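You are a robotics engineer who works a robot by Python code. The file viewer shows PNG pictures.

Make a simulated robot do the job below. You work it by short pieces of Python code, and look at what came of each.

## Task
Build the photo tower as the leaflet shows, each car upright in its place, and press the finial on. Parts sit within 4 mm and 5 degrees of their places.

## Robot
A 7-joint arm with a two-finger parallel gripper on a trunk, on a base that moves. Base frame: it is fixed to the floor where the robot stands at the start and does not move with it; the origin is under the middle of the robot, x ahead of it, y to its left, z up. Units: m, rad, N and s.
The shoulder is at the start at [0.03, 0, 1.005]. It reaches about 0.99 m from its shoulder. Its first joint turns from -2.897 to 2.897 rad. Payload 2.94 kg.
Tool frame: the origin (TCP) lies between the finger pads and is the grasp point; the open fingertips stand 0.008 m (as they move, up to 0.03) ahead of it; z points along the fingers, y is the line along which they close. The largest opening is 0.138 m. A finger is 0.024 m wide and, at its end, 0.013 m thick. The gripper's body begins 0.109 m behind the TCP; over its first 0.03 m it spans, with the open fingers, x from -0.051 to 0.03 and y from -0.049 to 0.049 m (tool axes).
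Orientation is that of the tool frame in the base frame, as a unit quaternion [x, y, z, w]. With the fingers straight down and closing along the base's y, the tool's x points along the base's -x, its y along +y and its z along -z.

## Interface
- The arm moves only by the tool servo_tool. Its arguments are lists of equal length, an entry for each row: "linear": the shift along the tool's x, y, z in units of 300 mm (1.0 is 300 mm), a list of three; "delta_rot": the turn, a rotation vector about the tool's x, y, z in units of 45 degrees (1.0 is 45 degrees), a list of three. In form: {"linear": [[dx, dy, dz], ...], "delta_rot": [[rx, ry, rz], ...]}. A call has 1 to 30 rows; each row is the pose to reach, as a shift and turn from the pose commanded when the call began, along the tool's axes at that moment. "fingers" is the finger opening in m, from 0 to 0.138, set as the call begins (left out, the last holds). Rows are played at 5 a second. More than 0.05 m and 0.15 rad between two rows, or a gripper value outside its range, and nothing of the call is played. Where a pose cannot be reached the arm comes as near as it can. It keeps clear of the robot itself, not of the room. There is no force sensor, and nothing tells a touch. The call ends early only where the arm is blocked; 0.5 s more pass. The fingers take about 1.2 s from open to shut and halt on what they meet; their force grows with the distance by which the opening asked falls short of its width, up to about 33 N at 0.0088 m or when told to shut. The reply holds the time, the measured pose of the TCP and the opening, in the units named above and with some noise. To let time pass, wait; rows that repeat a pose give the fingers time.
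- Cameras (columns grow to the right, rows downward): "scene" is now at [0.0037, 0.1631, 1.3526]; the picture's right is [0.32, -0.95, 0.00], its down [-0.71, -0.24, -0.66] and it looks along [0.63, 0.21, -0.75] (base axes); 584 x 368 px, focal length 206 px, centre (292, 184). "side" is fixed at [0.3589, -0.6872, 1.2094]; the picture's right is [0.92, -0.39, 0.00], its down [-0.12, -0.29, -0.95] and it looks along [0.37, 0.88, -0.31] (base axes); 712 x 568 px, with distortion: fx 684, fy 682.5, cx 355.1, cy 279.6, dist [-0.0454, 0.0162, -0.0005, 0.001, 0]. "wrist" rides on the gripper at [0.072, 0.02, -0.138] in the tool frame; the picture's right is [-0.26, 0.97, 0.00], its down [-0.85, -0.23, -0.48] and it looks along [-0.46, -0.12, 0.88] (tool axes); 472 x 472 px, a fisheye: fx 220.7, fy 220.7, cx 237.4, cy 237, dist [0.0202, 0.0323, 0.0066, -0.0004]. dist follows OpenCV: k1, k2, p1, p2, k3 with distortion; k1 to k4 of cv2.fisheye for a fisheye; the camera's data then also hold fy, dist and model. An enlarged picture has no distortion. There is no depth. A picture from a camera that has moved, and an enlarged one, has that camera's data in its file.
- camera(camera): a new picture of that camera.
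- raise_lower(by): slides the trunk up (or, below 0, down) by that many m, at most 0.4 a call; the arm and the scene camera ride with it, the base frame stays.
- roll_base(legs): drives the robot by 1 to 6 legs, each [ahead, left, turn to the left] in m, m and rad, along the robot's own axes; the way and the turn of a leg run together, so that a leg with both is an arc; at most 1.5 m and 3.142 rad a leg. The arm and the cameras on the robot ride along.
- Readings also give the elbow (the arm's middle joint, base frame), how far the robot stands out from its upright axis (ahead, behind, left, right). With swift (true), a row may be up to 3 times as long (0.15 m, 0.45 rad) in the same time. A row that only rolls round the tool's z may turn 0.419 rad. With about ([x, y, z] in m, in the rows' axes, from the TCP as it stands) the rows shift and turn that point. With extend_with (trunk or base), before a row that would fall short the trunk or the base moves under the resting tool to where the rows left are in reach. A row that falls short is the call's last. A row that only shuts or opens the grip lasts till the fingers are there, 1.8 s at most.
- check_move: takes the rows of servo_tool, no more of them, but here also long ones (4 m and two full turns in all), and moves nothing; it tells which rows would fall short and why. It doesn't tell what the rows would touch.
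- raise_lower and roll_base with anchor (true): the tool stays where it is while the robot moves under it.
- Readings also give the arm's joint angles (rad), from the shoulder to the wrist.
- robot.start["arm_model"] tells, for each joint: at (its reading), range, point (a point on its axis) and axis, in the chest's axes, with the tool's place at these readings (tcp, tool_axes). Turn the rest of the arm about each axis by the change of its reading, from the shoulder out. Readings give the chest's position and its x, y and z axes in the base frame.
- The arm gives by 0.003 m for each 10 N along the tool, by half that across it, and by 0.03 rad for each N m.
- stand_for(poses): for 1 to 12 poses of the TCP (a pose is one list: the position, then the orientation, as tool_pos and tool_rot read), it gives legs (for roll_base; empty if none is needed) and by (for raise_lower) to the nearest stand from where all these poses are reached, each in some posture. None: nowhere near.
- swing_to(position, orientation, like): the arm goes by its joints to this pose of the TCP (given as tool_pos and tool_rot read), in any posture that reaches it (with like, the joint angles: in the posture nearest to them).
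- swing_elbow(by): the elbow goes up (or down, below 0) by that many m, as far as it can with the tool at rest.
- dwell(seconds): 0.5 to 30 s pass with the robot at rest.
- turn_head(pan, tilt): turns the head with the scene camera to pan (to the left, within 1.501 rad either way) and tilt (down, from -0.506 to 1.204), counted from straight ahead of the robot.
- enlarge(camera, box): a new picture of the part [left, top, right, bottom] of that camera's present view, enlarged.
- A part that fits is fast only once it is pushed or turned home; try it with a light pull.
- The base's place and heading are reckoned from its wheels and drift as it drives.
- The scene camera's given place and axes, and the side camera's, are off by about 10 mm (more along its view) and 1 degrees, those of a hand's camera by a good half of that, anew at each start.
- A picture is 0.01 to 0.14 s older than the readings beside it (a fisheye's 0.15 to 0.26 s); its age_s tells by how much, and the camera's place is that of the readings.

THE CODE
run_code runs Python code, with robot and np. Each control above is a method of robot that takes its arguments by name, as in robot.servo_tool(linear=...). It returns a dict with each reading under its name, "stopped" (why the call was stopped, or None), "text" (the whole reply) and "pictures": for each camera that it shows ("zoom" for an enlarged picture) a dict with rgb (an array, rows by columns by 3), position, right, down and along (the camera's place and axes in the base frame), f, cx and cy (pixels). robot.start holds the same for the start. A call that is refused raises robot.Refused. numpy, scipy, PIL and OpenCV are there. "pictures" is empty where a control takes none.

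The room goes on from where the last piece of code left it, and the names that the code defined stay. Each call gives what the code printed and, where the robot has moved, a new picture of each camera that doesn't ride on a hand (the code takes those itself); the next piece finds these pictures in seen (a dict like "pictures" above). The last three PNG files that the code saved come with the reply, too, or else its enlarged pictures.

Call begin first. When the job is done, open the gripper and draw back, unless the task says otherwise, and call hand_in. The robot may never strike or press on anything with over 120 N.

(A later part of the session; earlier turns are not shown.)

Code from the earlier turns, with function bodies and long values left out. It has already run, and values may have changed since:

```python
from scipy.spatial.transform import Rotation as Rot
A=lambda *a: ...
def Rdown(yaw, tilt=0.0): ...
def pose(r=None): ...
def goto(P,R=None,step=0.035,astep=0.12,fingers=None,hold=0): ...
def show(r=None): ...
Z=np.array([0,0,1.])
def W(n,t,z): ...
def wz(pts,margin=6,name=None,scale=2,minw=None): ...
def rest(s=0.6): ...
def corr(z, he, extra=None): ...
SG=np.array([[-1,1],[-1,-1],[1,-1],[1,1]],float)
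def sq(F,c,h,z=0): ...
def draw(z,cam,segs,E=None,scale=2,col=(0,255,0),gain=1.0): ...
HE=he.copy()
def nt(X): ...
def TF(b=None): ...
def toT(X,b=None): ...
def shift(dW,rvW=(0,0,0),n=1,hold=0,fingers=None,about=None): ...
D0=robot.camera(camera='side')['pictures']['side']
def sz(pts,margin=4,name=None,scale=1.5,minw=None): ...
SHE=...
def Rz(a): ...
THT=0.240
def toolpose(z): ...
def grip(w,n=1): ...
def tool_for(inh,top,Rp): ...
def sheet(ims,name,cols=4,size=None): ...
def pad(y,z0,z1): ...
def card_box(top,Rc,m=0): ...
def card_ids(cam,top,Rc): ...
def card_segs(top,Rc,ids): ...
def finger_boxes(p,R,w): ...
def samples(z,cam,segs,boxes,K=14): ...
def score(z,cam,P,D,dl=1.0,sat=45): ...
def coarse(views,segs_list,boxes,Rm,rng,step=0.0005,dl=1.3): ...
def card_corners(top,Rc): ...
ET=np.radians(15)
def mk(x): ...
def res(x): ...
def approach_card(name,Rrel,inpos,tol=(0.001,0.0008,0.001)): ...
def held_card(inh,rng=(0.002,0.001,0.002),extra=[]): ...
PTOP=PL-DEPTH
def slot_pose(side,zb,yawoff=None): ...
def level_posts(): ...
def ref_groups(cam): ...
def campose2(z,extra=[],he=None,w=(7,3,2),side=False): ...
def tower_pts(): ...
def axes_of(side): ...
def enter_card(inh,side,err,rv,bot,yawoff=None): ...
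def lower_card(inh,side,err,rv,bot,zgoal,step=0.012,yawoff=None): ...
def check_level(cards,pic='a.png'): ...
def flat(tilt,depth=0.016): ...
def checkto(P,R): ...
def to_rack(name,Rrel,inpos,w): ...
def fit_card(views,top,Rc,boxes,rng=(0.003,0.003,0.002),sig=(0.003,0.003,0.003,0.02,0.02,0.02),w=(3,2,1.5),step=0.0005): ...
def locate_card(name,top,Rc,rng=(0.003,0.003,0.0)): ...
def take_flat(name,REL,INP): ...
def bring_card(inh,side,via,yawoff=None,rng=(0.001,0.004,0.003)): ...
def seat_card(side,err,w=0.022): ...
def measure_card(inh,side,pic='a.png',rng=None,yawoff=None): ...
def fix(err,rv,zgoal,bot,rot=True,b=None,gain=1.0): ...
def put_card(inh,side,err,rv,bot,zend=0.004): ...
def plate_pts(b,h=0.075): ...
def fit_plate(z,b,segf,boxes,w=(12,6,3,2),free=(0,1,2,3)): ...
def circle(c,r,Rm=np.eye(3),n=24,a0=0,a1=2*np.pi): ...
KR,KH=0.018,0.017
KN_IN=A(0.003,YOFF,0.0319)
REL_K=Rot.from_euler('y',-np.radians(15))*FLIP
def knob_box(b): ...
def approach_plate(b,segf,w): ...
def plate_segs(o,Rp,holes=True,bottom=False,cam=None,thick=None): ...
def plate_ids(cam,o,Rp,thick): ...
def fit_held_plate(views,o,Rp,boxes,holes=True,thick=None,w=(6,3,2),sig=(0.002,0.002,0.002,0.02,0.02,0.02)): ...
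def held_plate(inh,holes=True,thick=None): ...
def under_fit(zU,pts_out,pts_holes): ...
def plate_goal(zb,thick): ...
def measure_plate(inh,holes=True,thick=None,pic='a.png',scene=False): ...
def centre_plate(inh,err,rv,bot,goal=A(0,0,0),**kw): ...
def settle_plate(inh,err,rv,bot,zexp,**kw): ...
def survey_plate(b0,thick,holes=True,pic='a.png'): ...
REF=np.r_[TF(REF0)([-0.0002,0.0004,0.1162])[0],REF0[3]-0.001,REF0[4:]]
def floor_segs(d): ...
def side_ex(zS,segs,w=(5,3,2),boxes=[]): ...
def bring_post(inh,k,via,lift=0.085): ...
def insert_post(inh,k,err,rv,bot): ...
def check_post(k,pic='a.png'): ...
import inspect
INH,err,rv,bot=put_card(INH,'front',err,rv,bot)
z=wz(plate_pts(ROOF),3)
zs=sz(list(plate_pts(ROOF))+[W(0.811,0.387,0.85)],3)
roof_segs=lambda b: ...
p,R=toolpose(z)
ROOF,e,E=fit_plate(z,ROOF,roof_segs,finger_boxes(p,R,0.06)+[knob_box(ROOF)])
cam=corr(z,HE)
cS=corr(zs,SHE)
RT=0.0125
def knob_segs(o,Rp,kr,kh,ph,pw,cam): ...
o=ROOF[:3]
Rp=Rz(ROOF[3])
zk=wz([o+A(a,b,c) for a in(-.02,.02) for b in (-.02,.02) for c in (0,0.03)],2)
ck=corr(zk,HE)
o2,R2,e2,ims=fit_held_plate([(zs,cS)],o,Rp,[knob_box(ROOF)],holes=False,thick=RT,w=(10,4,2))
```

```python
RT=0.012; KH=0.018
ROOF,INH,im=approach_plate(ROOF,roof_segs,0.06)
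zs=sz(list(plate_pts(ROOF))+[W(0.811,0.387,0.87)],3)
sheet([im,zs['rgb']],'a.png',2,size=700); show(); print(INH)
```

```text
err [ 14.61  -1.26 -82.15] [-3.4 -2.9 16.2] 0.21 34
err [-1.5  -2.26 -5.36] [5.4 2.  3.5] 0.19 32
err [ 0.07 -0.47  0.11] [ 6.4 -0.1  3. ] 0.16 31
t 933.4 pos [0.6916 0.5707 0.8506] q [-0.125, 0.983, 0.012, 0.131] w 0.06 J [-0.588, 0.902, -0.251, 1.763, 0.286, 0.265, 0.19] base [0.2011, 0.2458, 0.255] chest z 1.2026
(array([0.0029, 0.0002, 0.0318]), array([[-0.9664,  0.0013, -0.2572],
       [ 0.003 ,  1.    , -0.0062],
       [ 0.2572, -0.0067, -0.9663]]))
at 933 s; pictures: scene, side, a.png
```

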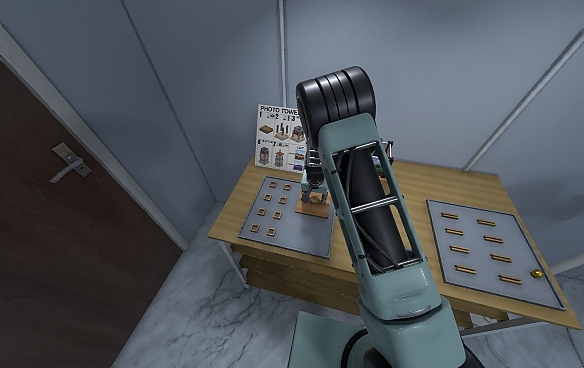

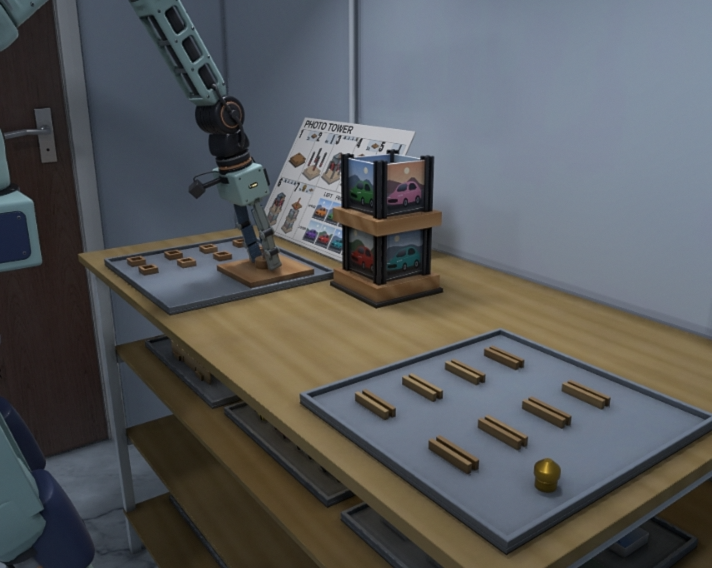

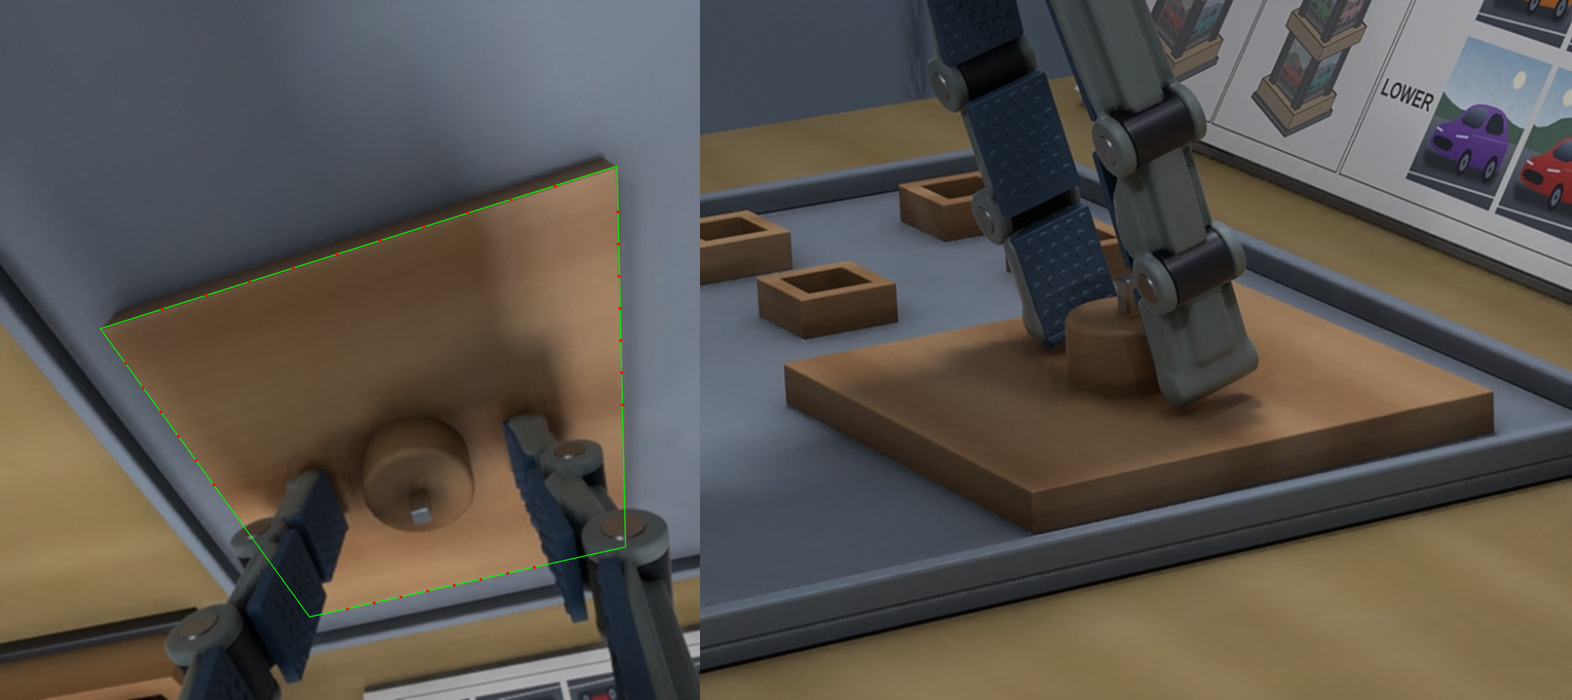

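```python
grip(0.0); r=rest(0.5); print(r['gripper_width']); assert 0.031<r['gripper_width']<0.038
shift(A(0,0,0.01),n=5); shift(A(0,0,0.025),n=4); rest(0.5)
INH,im=held_plate(INH,False,RT)
zs=sz(list(plate_pts(ROOF))+[W(0.811,0.387,0.90)],3)
sheet([im,zs['rgb']],'a.png',2,size=700); show()
```

```text
0.0356
 in hand [ 2.94  0.76 32.04] turned [ 4.5 -4.2  0.3] fit 0.14 width 0.0356
t 937.8 pos [0.6928 0.5674 0.8857] q [-0.125, 0.983, 0.012, 0.131] w 0.0356 J [-0.606, 0.826, -0.279, 1.787, 0.271, 0.321, 0.195] base [0.2011, 0.2458, 0.255] chest z 1.2026
at 938 s; pictures: scene, side, a.png
```

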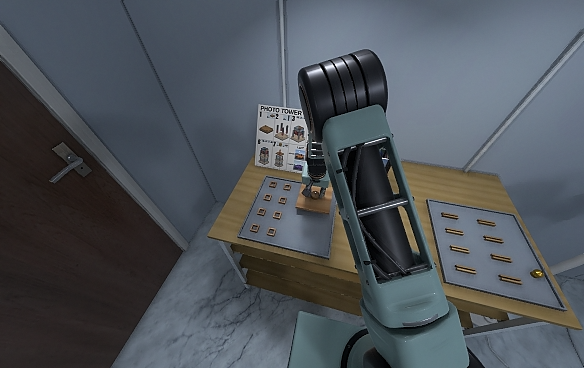

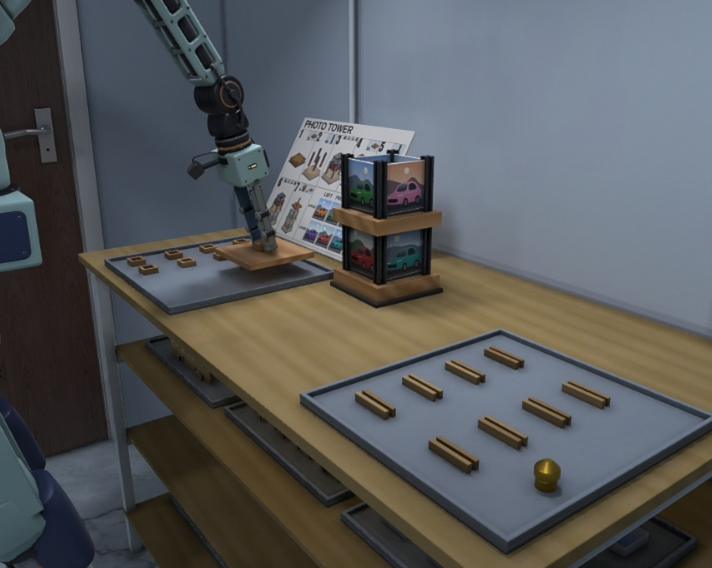

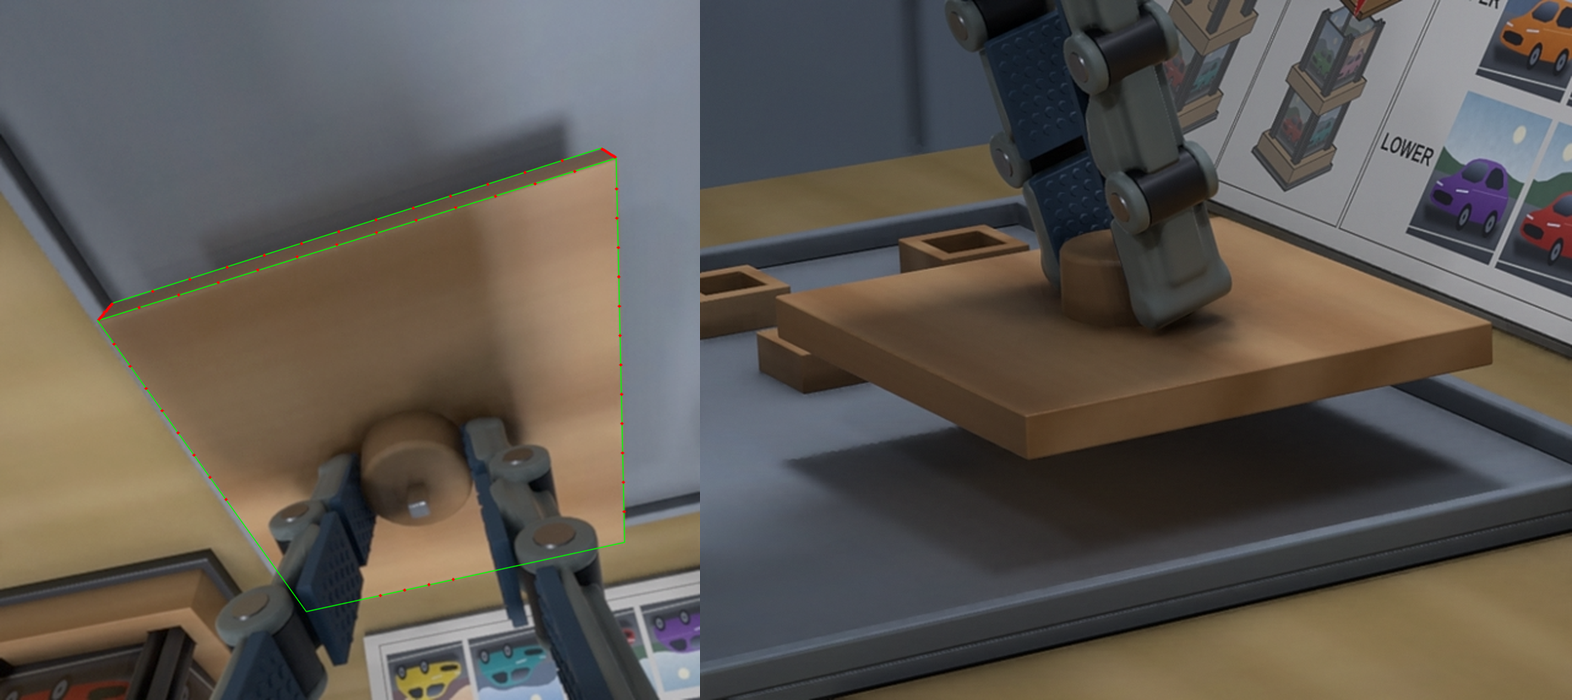

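```python
p,R=pose()
goto(W(0.77,0.385,1.13),step=0.03)
Pw,Rw=tool_for(INH,*plate_goal(PTOP+0.02,RT)); print(nt(Pw)); print(checkto(Pw,Rw))
d=np.array(corr(D0,SHE)['position'])-W(0.74,0.08,1.17); d[2]=0; d/=np.linalg.norm(d)
Rt=Rot.from_rotvec(np.cross(d,Z)*np.radians(22))*Rw
print(checkto(W(0.74,0.08,1.17),Rt))
goto(W(0.74,0.08,1.17),Rt,step=0.03,astep=0.06); rest(0.6); show()
p,R=pose(); o=p+R.apply(INH[0]); Rp=R.as_matrix()@INH[1]
zU=sz(o+np.c_[SG*0.075,np.zeros(4)]@Rp.T,3); cU=corr(zU,SHE)
o2,R2,e2,ims=fit_held_plate([(zU,cU)],o,Rp,finger_boxes(p,R,0.036),holes=False,thick=RT,w=(14,6,3,2)); print(e2,(o2-o)*1000)
F=lambda q: o2+np.atleast_2d(q)@R2.T
S=[s for g in SG for s in sq(F,g*0.0495,0.010,-RT)]
sheet([draw(zU,cU,[],scale=2.4,gain=1.8)[300:1000],draw(zU,cU,S+plate_segs(o2,R2,False,cam=plate_ids(cU,o2,R2,RT),thick=RT),scale=2.4,gain=1.8)[300:1000]],'a.png',1)
```

```text
[0.9456 0.1787 1.1121]
every row is in reach
every row is in reach
t 943.4 pos [0.6976 0.2566 1.1702] q [-0.116, 0.979, -0.164, 0.046] w 0.0356 J [-0.562, 0.286, -0.738, 1.791, -0.159, 1.047, -0.049] base [0.2011, 0.2458, 0.255] chest z 1.2023
0.11747028985343531 [-1.3534  0.2518  1.4574]
at 943 s; pictures: scene, side, a.png
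```

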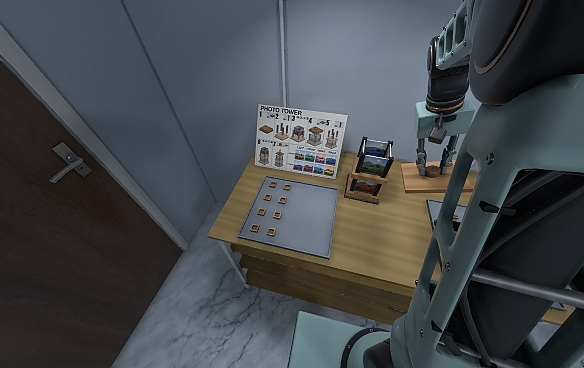

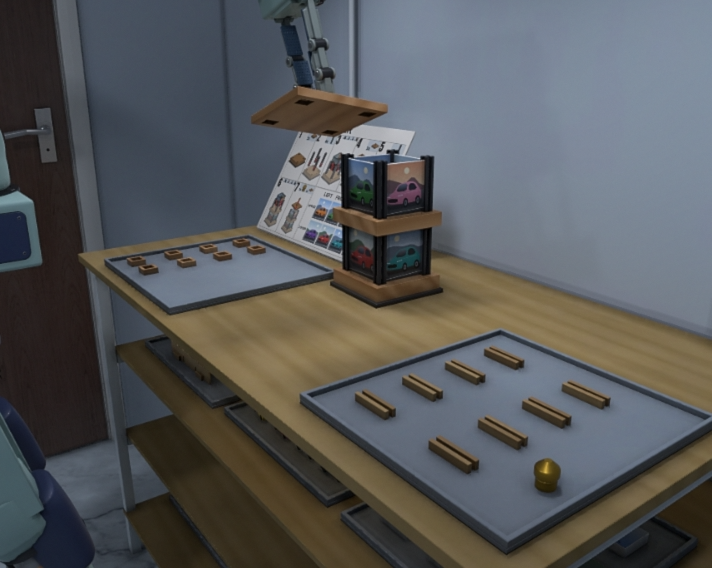

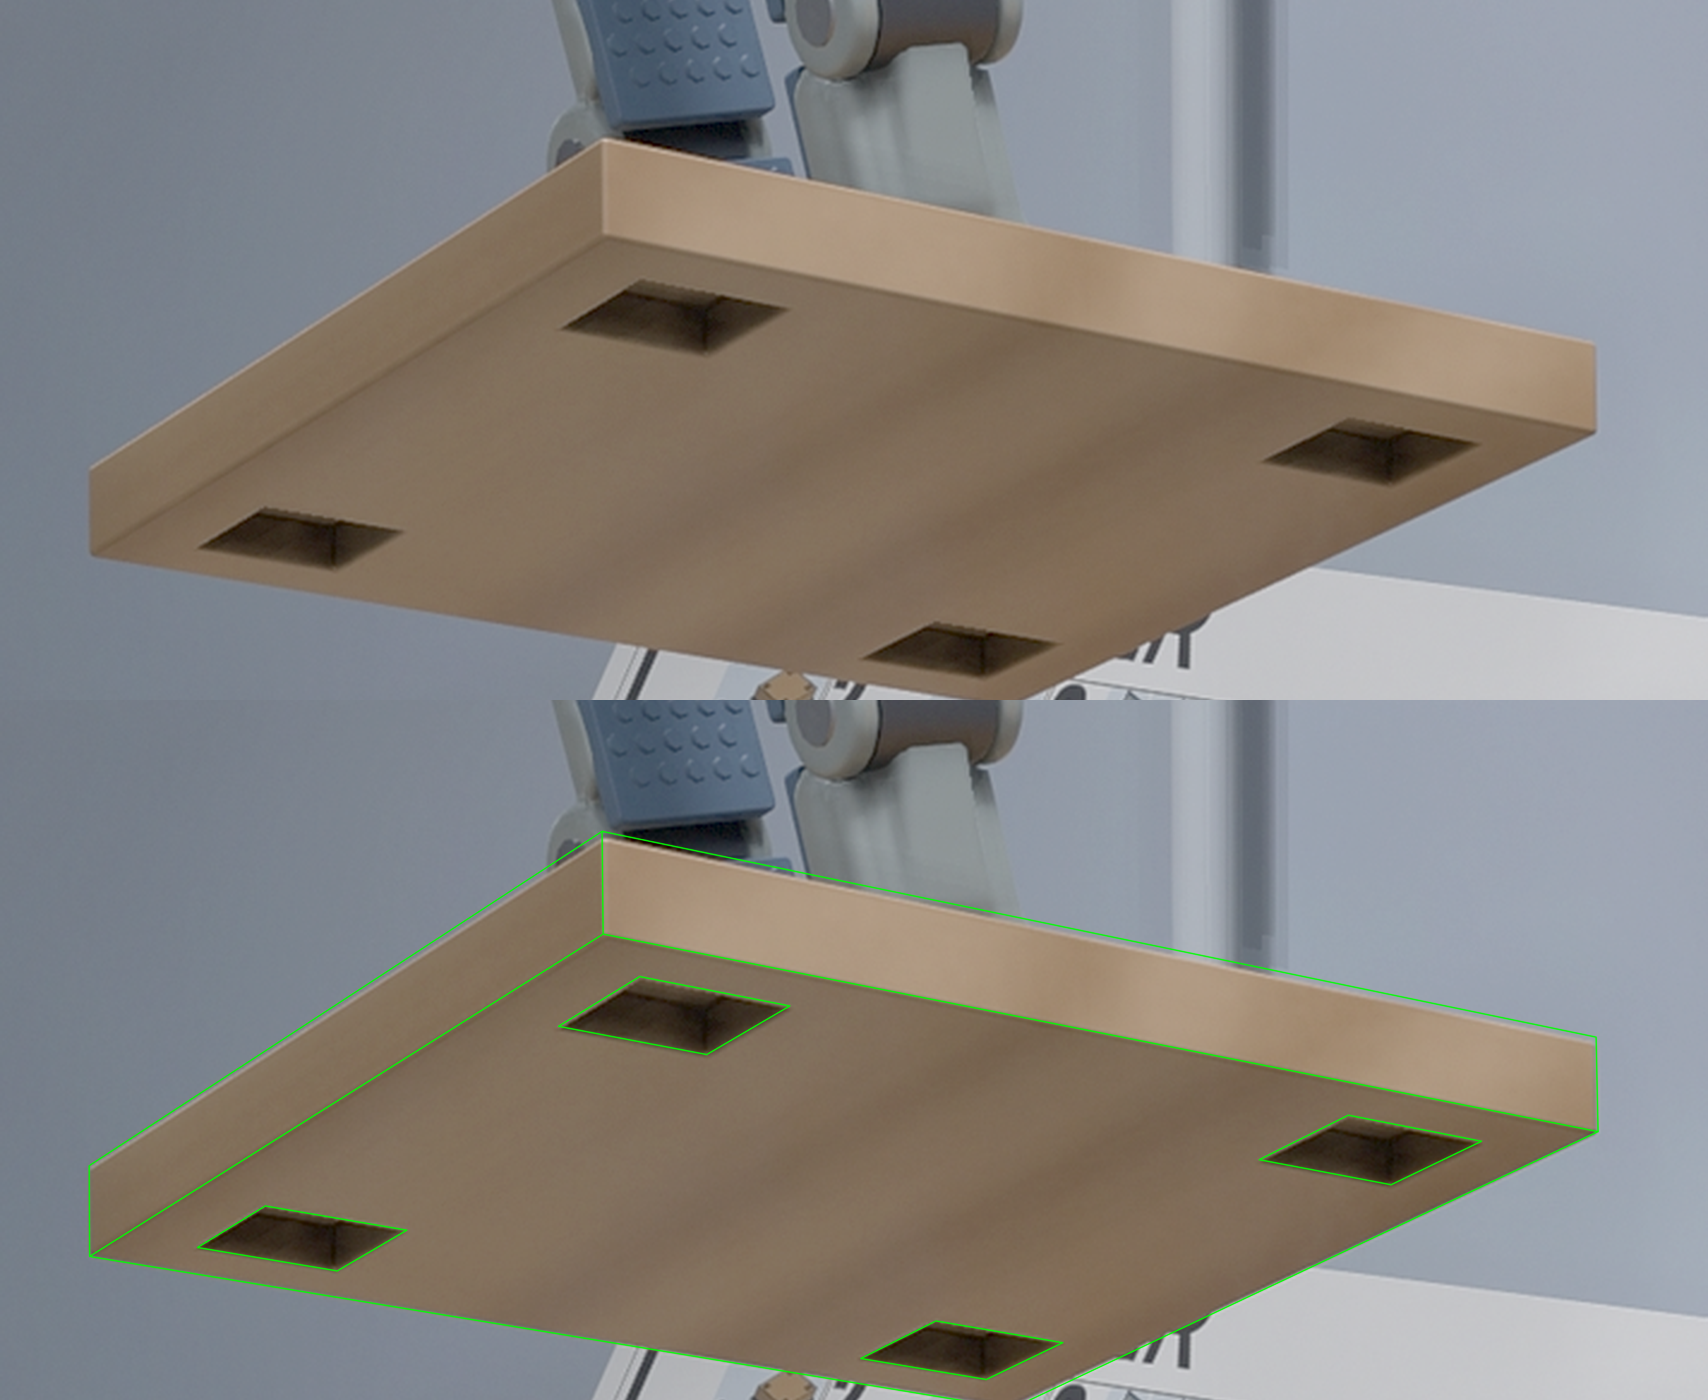

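```python
RT=0.011
goto(W(0.76,0.10,1.16),Rw,step=0.02,astep=0.06); rest(0.5)
INH,im=held_plate(INH,False,RT)
Pw,Rw=tool_for(INH,*plate_goal(PTOP+0.018,RT))
goto(Pw+[0,0,0.025],Rw,step=0.025); goto(Pw,Rw,step=0.008); rest(0.6); show()
KW=dict(holes=False,thick=RT)
INH,err,rv,bot=measure_plate(INH,**KW)
```

```text
in hand [ 2.92  0.69 31.85] turned [5.  2.5 2.6] fit 0.13 width 0.0356
t 950.1 pos [0.8744 0.4014 1.1099] q [-0.096, 0.987, 0.0, 0.13] w 0.0356 J [-0.302, 0.74, -0.552, 1.241, 0.407, 1.004, -0.19] base [0.2011, 0.2458, 0.255] chest z 1.2031
 under mm [ -1.68  -0.84 116.37] rot [-12.1   1.7  -0.2] | wrist alone [ -0.4  -2.2 116.3] fit [0.11 0.15 0.17 0.26 0.15] 22 slip [0.  0.1 0.1] [-3. -0. -1.]
at 950 s; pictures: scene, side, a.png
```

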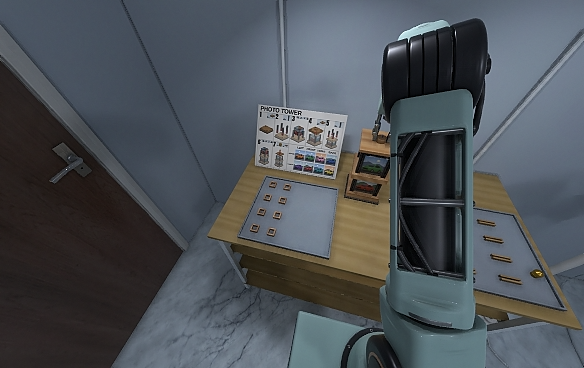

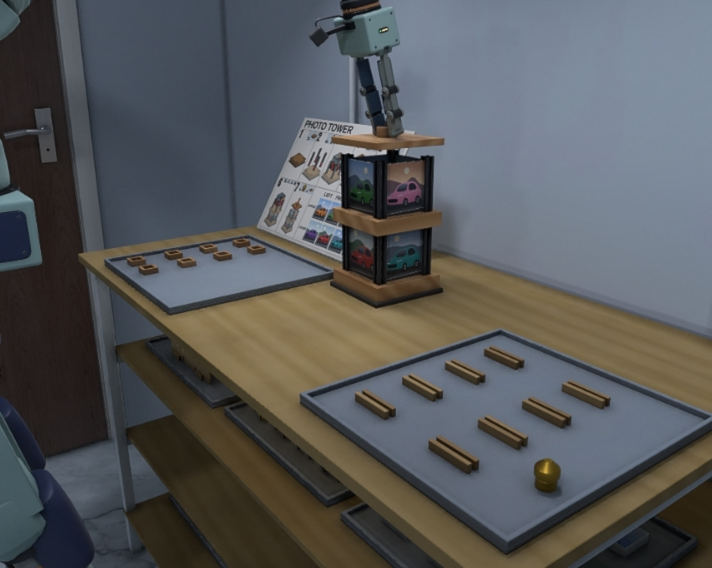

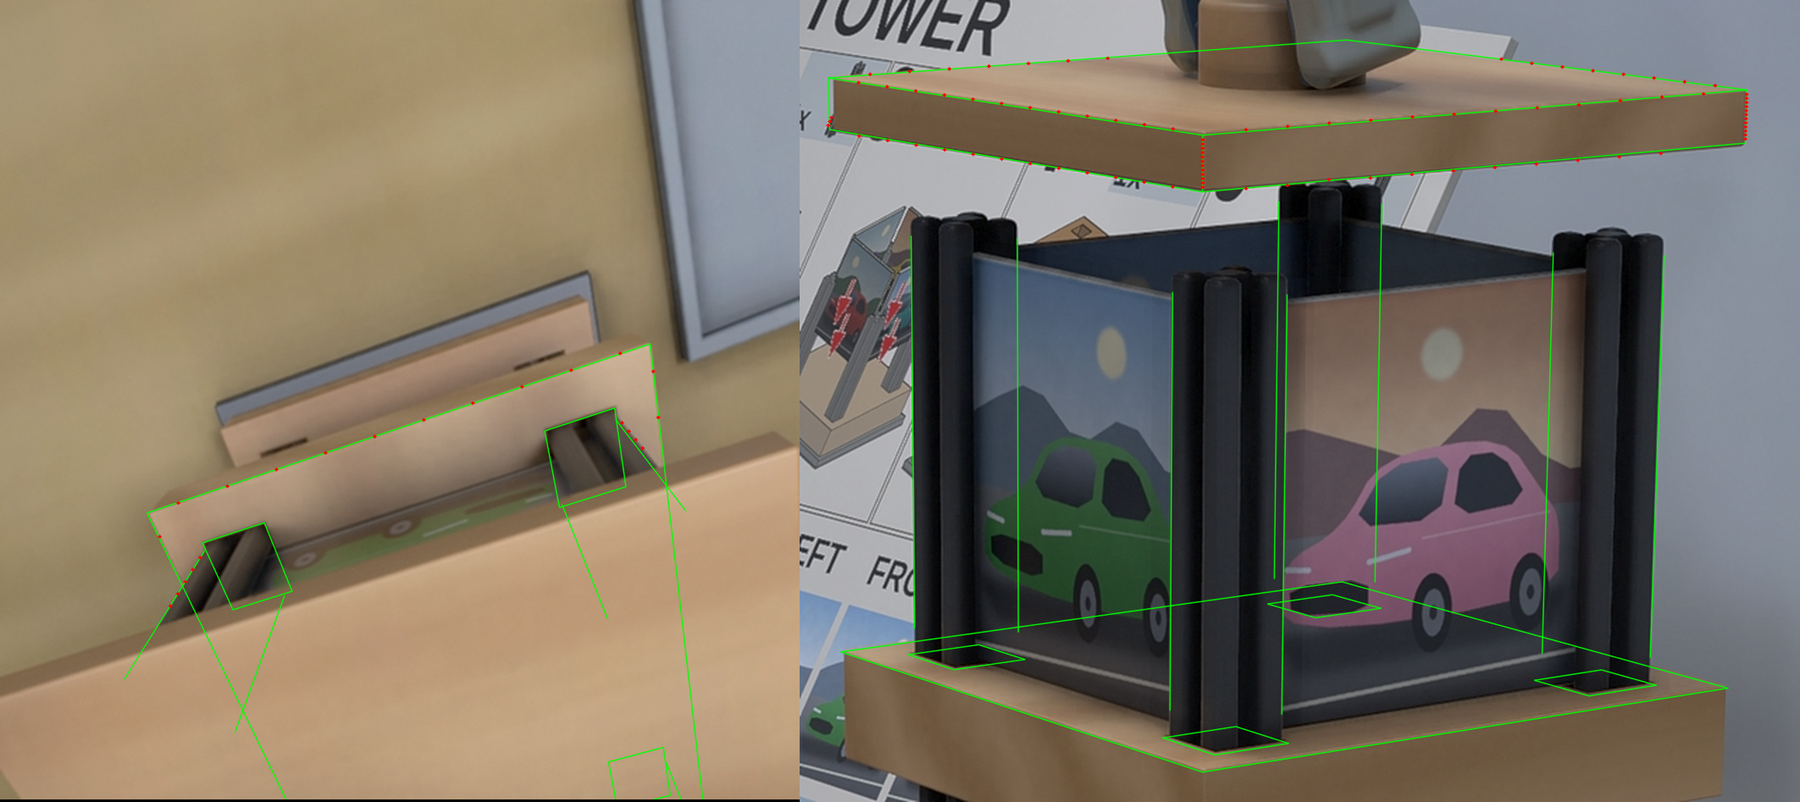

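```python
fix(err,rv,PTOP+0.007,bot); rest(0.6)
INH,err,rv,bot=measure_plate(INH,**KW)
INH,err,rv,bot=measure_plate(INH,**KW)
p,R=pose(); print('by readings',np.round(toT(p+R.apply(INH[0])-RT*Z,REF)*1000,1), Rot.from_matrix(Rz(REF[3]).T@R.as_matrix()@INH[1]).as_rotvec()*1000)
```

```text
under mm [  0.48  -1.05 103.1 ] rot [ 3.2 -0.8  0.5] | wrist alone [  1.7  -2.4 103.1] fit [0.12 0.14 0.19 0.26 0.26] 22 slip [-0. -0.  0.] [ 1. -0.  0.]
 under mm [  0.44  -1.12 103.17] rot [ 3.8 -1.1  0.9] | wrist alone [  1.7  -2.4 103.1] fit [0.12 0.13 0.17 0.26 0.22] 22 slip [ 0.  0. -0.] [-0.  0.  0.]
by readings [  2.2  -1.7 103.8] [ 4.3419 -3.2523  2.5357]
at 952 s; pictures: scene, side, a.png
```

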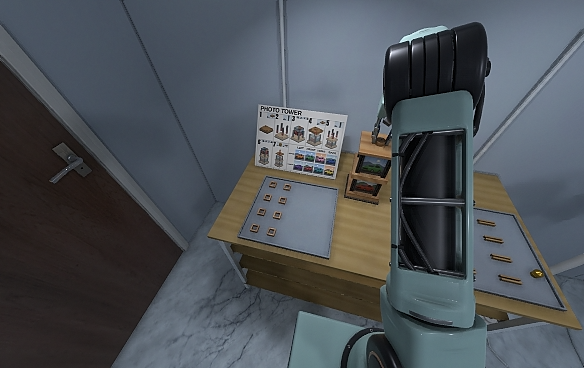

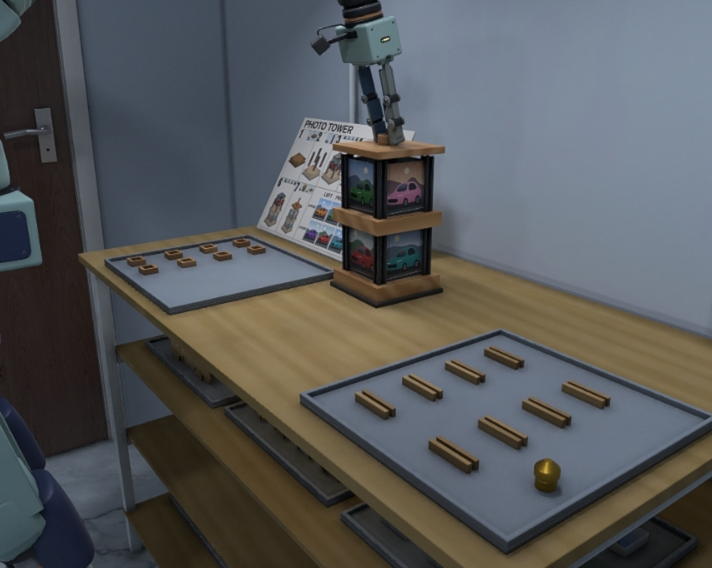

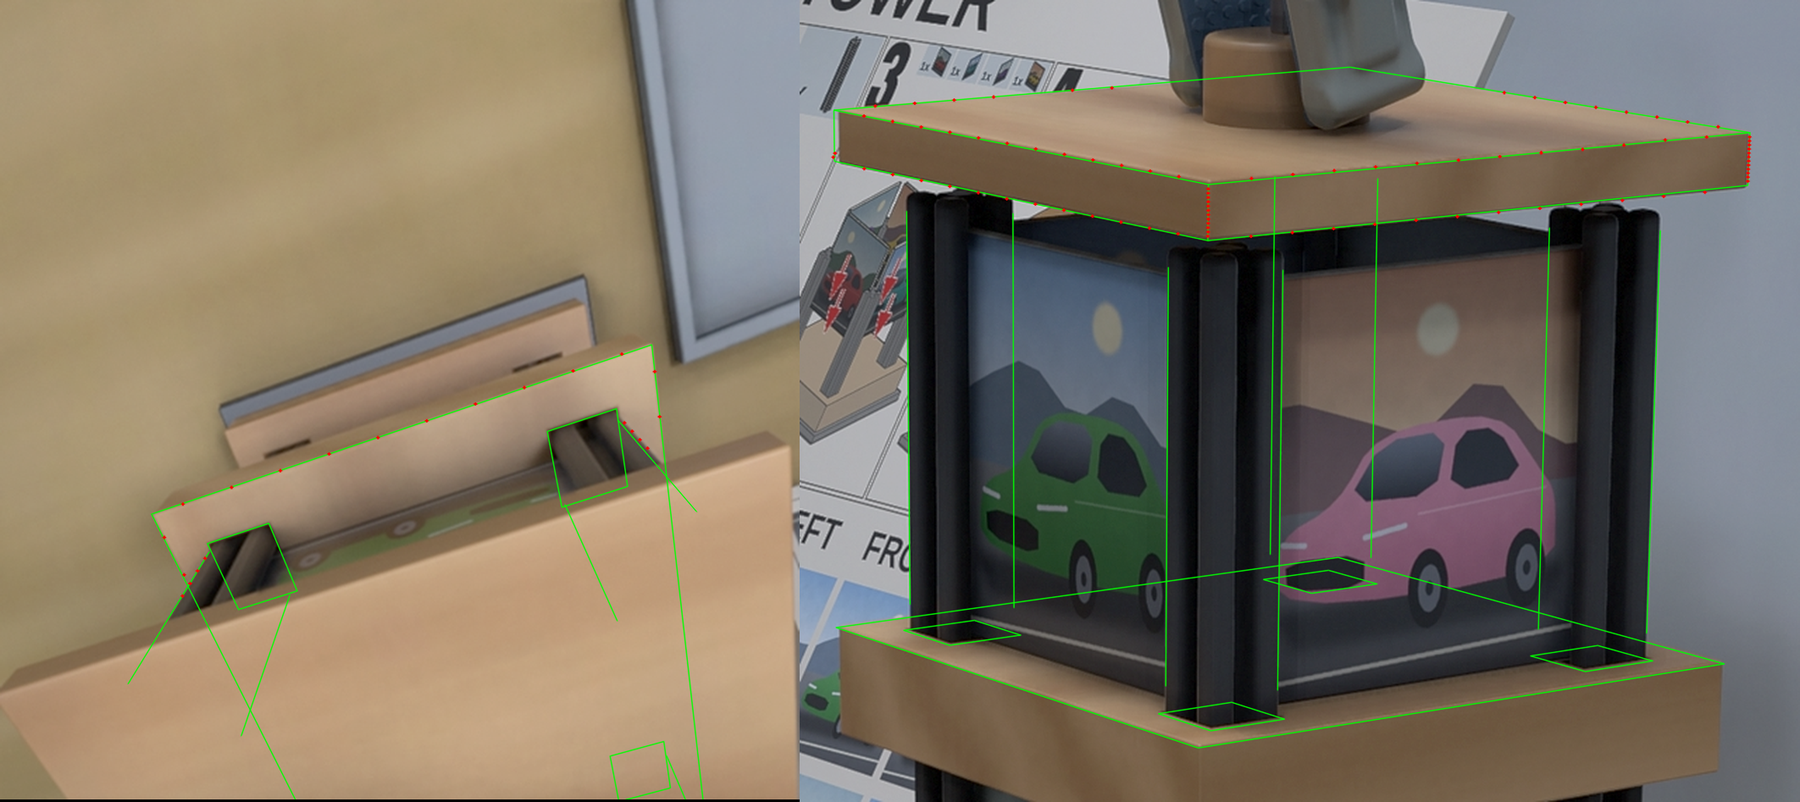

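```python
GOAL=A(-0.0002,0.0008,0)
INH,err,rv,bot=centre_plate(INH,err,rv,bot,GOAL,**KW)
INH,err,rv,bot=measure_plate(INH,**KW); show()
```

```text
under mm [-1.04  1.51 99.9 ] rot [ 3.1 -0.4  0.9] | wrist alone [ -0.5   0.9 100.3] fit [0.09 0.18 0.16 0.29 0.28] 19 slip [-0.   0.  -0.1] [-1. -0. -1.]
 under mm [-0.53  0.65 99.22] rot [ 3.1 -0.7  0.5] | wrist alone [-0.1  0.2 99.5] fit [0.11 0.15 0.14 0.28 0.27] 18 slip [0. 0. 0.] [-0. -0.  0.]
 under mm [-0.54  0.65 99.22] rot [ 3.  -0.8  0.7] | wrist alone [-0.1  0.2 99.5] fit [0.1  0.15 0.15 0.27 0.27] 18 slip [-0.  0. -0.] [-0. -0.  0.]
t 953.7 pos [0.8743 0.4023 1.094 ] q [-0.095, 0.987, 0.008, 0.13] w 0.0356 J [-0.288, 0.752, -0.531, 1.265, 0.426, 0.963, -0.208] base [0.2011, 0.2458, 0.255] chest z 1.2031
at 954 s; pictures: scene, side, a.png
```

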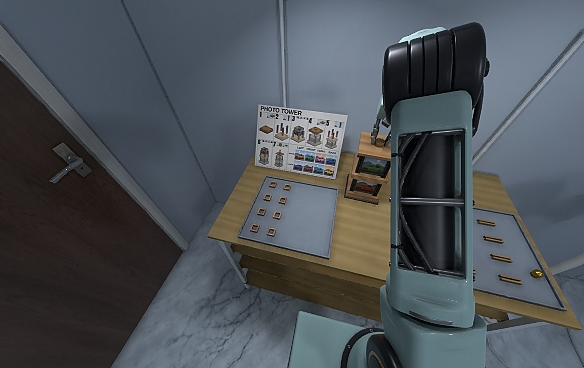

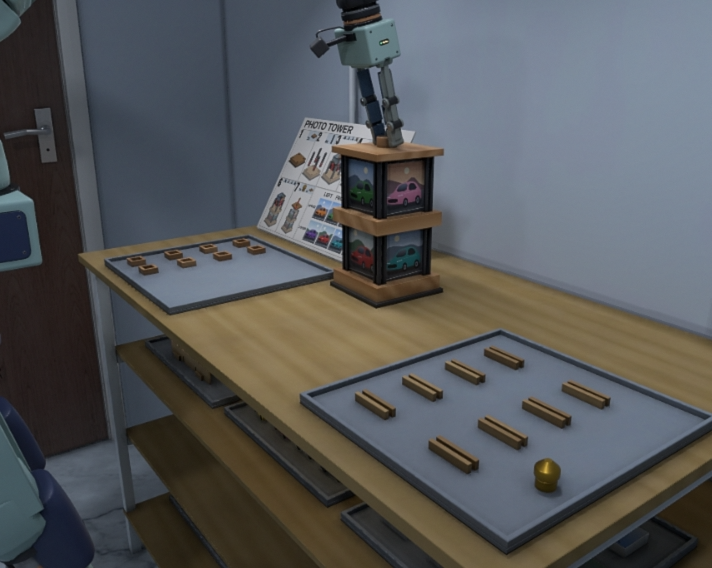

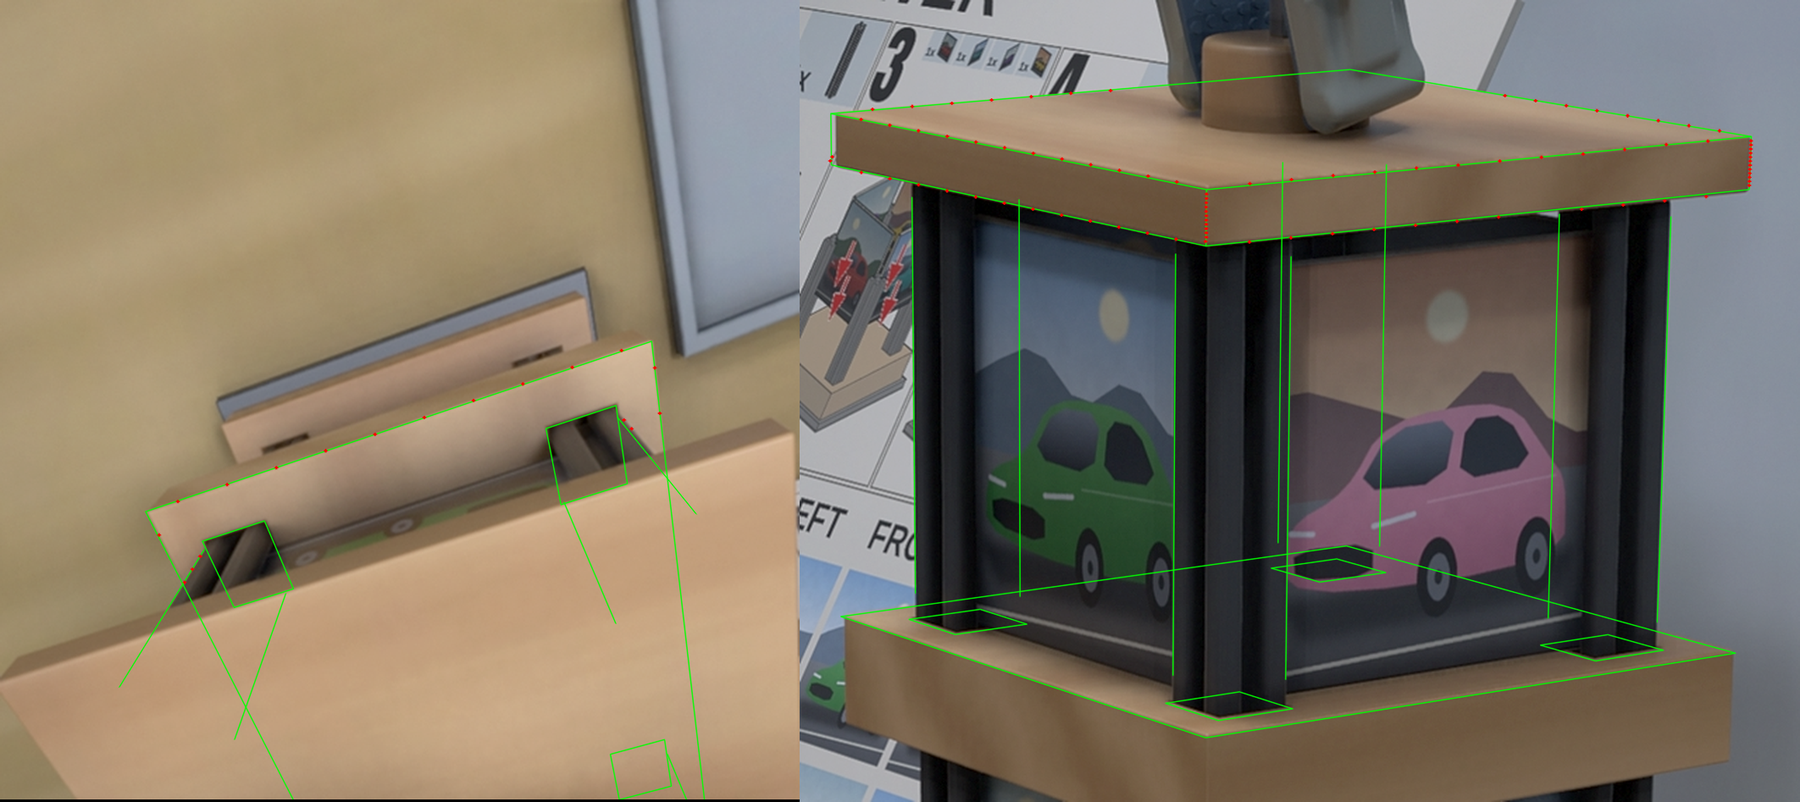

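```python
Rb=Rot.from_euler('z',REF[3])
for i in range(6):
    z0=err[2]; e=(err-GOAL)[:2]; lat=-0.6*e*(np.abs(e)>0.0004)
    dz=min(0.0022,max(0.001,err[2]-0.0918))
    shift(Rb.apply([lat[0],lat[1],-dz]),n=3); rest(0.5); INH,err,rv,bot=measure_plate(INH,**KW)
    if np.abs(rv[:2]).max()>0.014: print('tilting'); break
    if err[2]<0.0928: break
    if z0-err[2]<0.0004 and i>0: print('no descent'); break
show()
```

```text
under mm [-0.25  0.54 96.92] rot [ 3.3 -0.8  1.1] | wrist alone [ 1.1 -0.7 96.7] fit [0.09 0.16 0.15 0.28 0.27] 19 slip [ 0. -0.  0.] [-0.  0.  0.]
 under mm [-1.01  0.81 94.56] rot [ 3.  -0.  -1.3] | wrist alone [-1.   0.8 94.7] fit [0.09 0.3  0.15 0.38 0.16] 16 slip [-0.  0. -0.] [-1. -0. -0.]
 under mm [-0.53  1.05 92.67] rot [ 2.3 -0.2 -1.3] | wrist alone [ 0.5 -0.1 92.4] fit [0.09 0.2  0.15 0.19 0.09] 19 slip [ 0. -0.  0.] [-0. -0.  0.]
t 957.9 pos [0.8753 0.4042 1.0863] q [-0.095, 0.987, 0.008, 0.13] w 0.0356 J [-0.288, 0.757, -0.527, 1.274, 0.428, 0.948, -0.209] base [0.2011, 0.2458, 0.255] chest z 1.2031
at 958 s; pictures: scene, side, a.png
```

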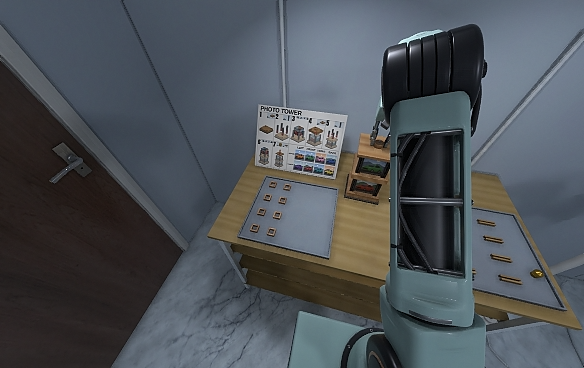

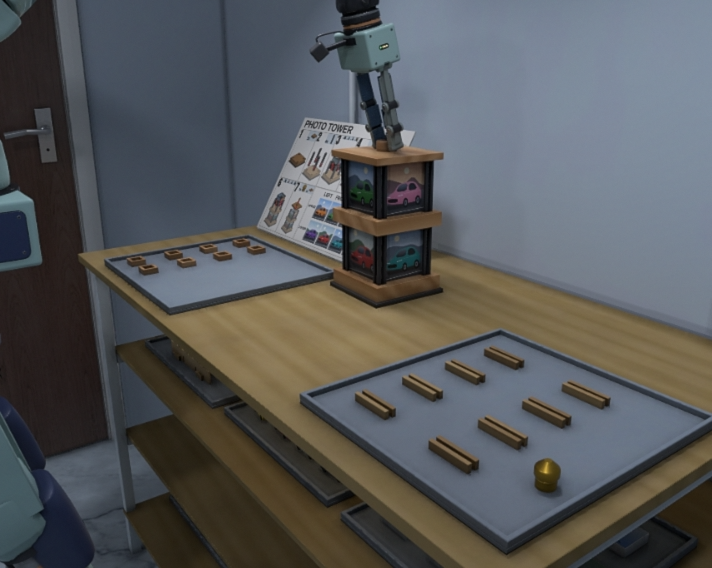

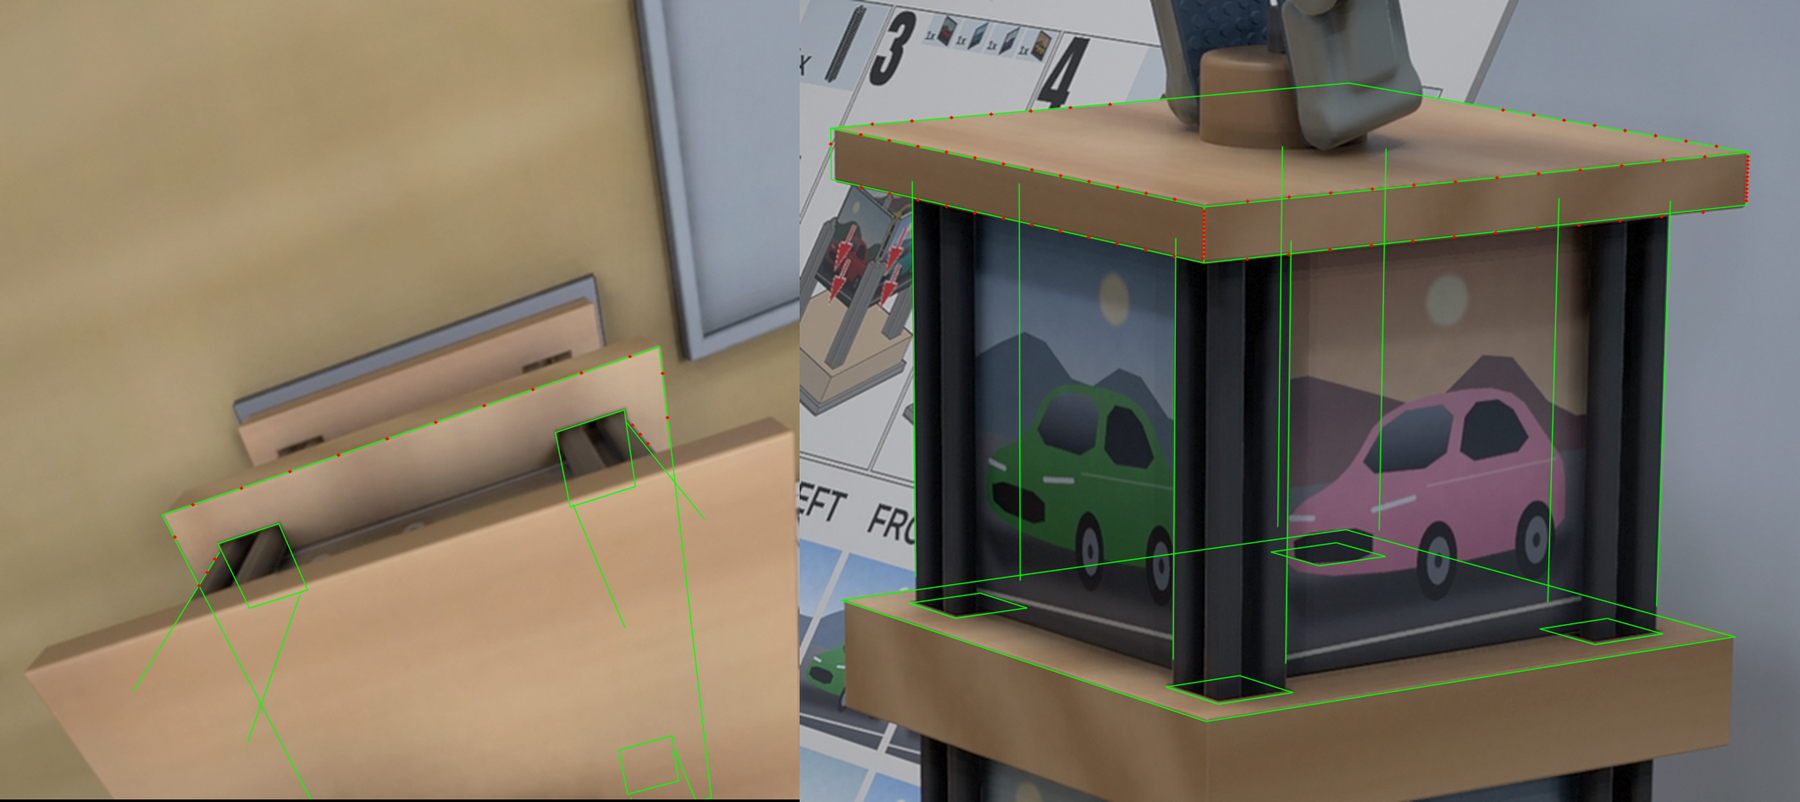

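```python
for i in range(3):
    z0=err[2]
    shift(A(0,0,-0.0012),n=2); rest(0.5); INH,err,rv,bot=measure_plate(INH,**KW)
    if z0-err[2]<0.0004: break
grip(0.06); rest(0.5); shift(A(0,0,0.02),n=4); shift(A(0,0,0.03),n=2); rest(0.5)
b0=REF.copy(); b0[2]+=0.092+RT
oR,RR=survey_plate(b0,RT,False); show()
```

```text
under mm [ 0.29  0.41 91.88] rot [ 1.8 -2.3 -8.2] | wrist alone [ 1.1 -0.1 91.9] fit [0.11 0.11 0.15 0.21 0.62] 20 slip [ 0.  -0.1 -0. ] [ 3. -0.  1.]
 under mm [ 0.36  0.44 91.77] rot [ 1.7 -2.7 -8.3] | wrist alone [ 1.1 -0.1 91.8] fit [0.11 0.15 0.16 0.22 0.54] 20 slip [-0. -0. -0.] [ 0. -1.  0.]
plate top [ -0.13  -0.19 102.59] rot [ 1.2 -1.9  1.3] [0.09 0.2  0.3 ] 13 side ex [ 2.7273 -0.8539  7.0415  0.065  -2.1229 -0.33  ]
 side alone [  0.74   0.73 102.78] rot [ 2.5 -4.  -1.7] 0.17
t 963.7 pos [0.8754 0.4035 1.1351] q [-0.095, 0.987, 0.009, 0.131] w 0.0598 J [-0.283, 0.721, -0.539, 1.196, 0.396, 1.056, -0.18] base [0.2011, 0.2458, 0.255] chest z 1.2031
at 964 s; pictures: scene, side, a.png
```

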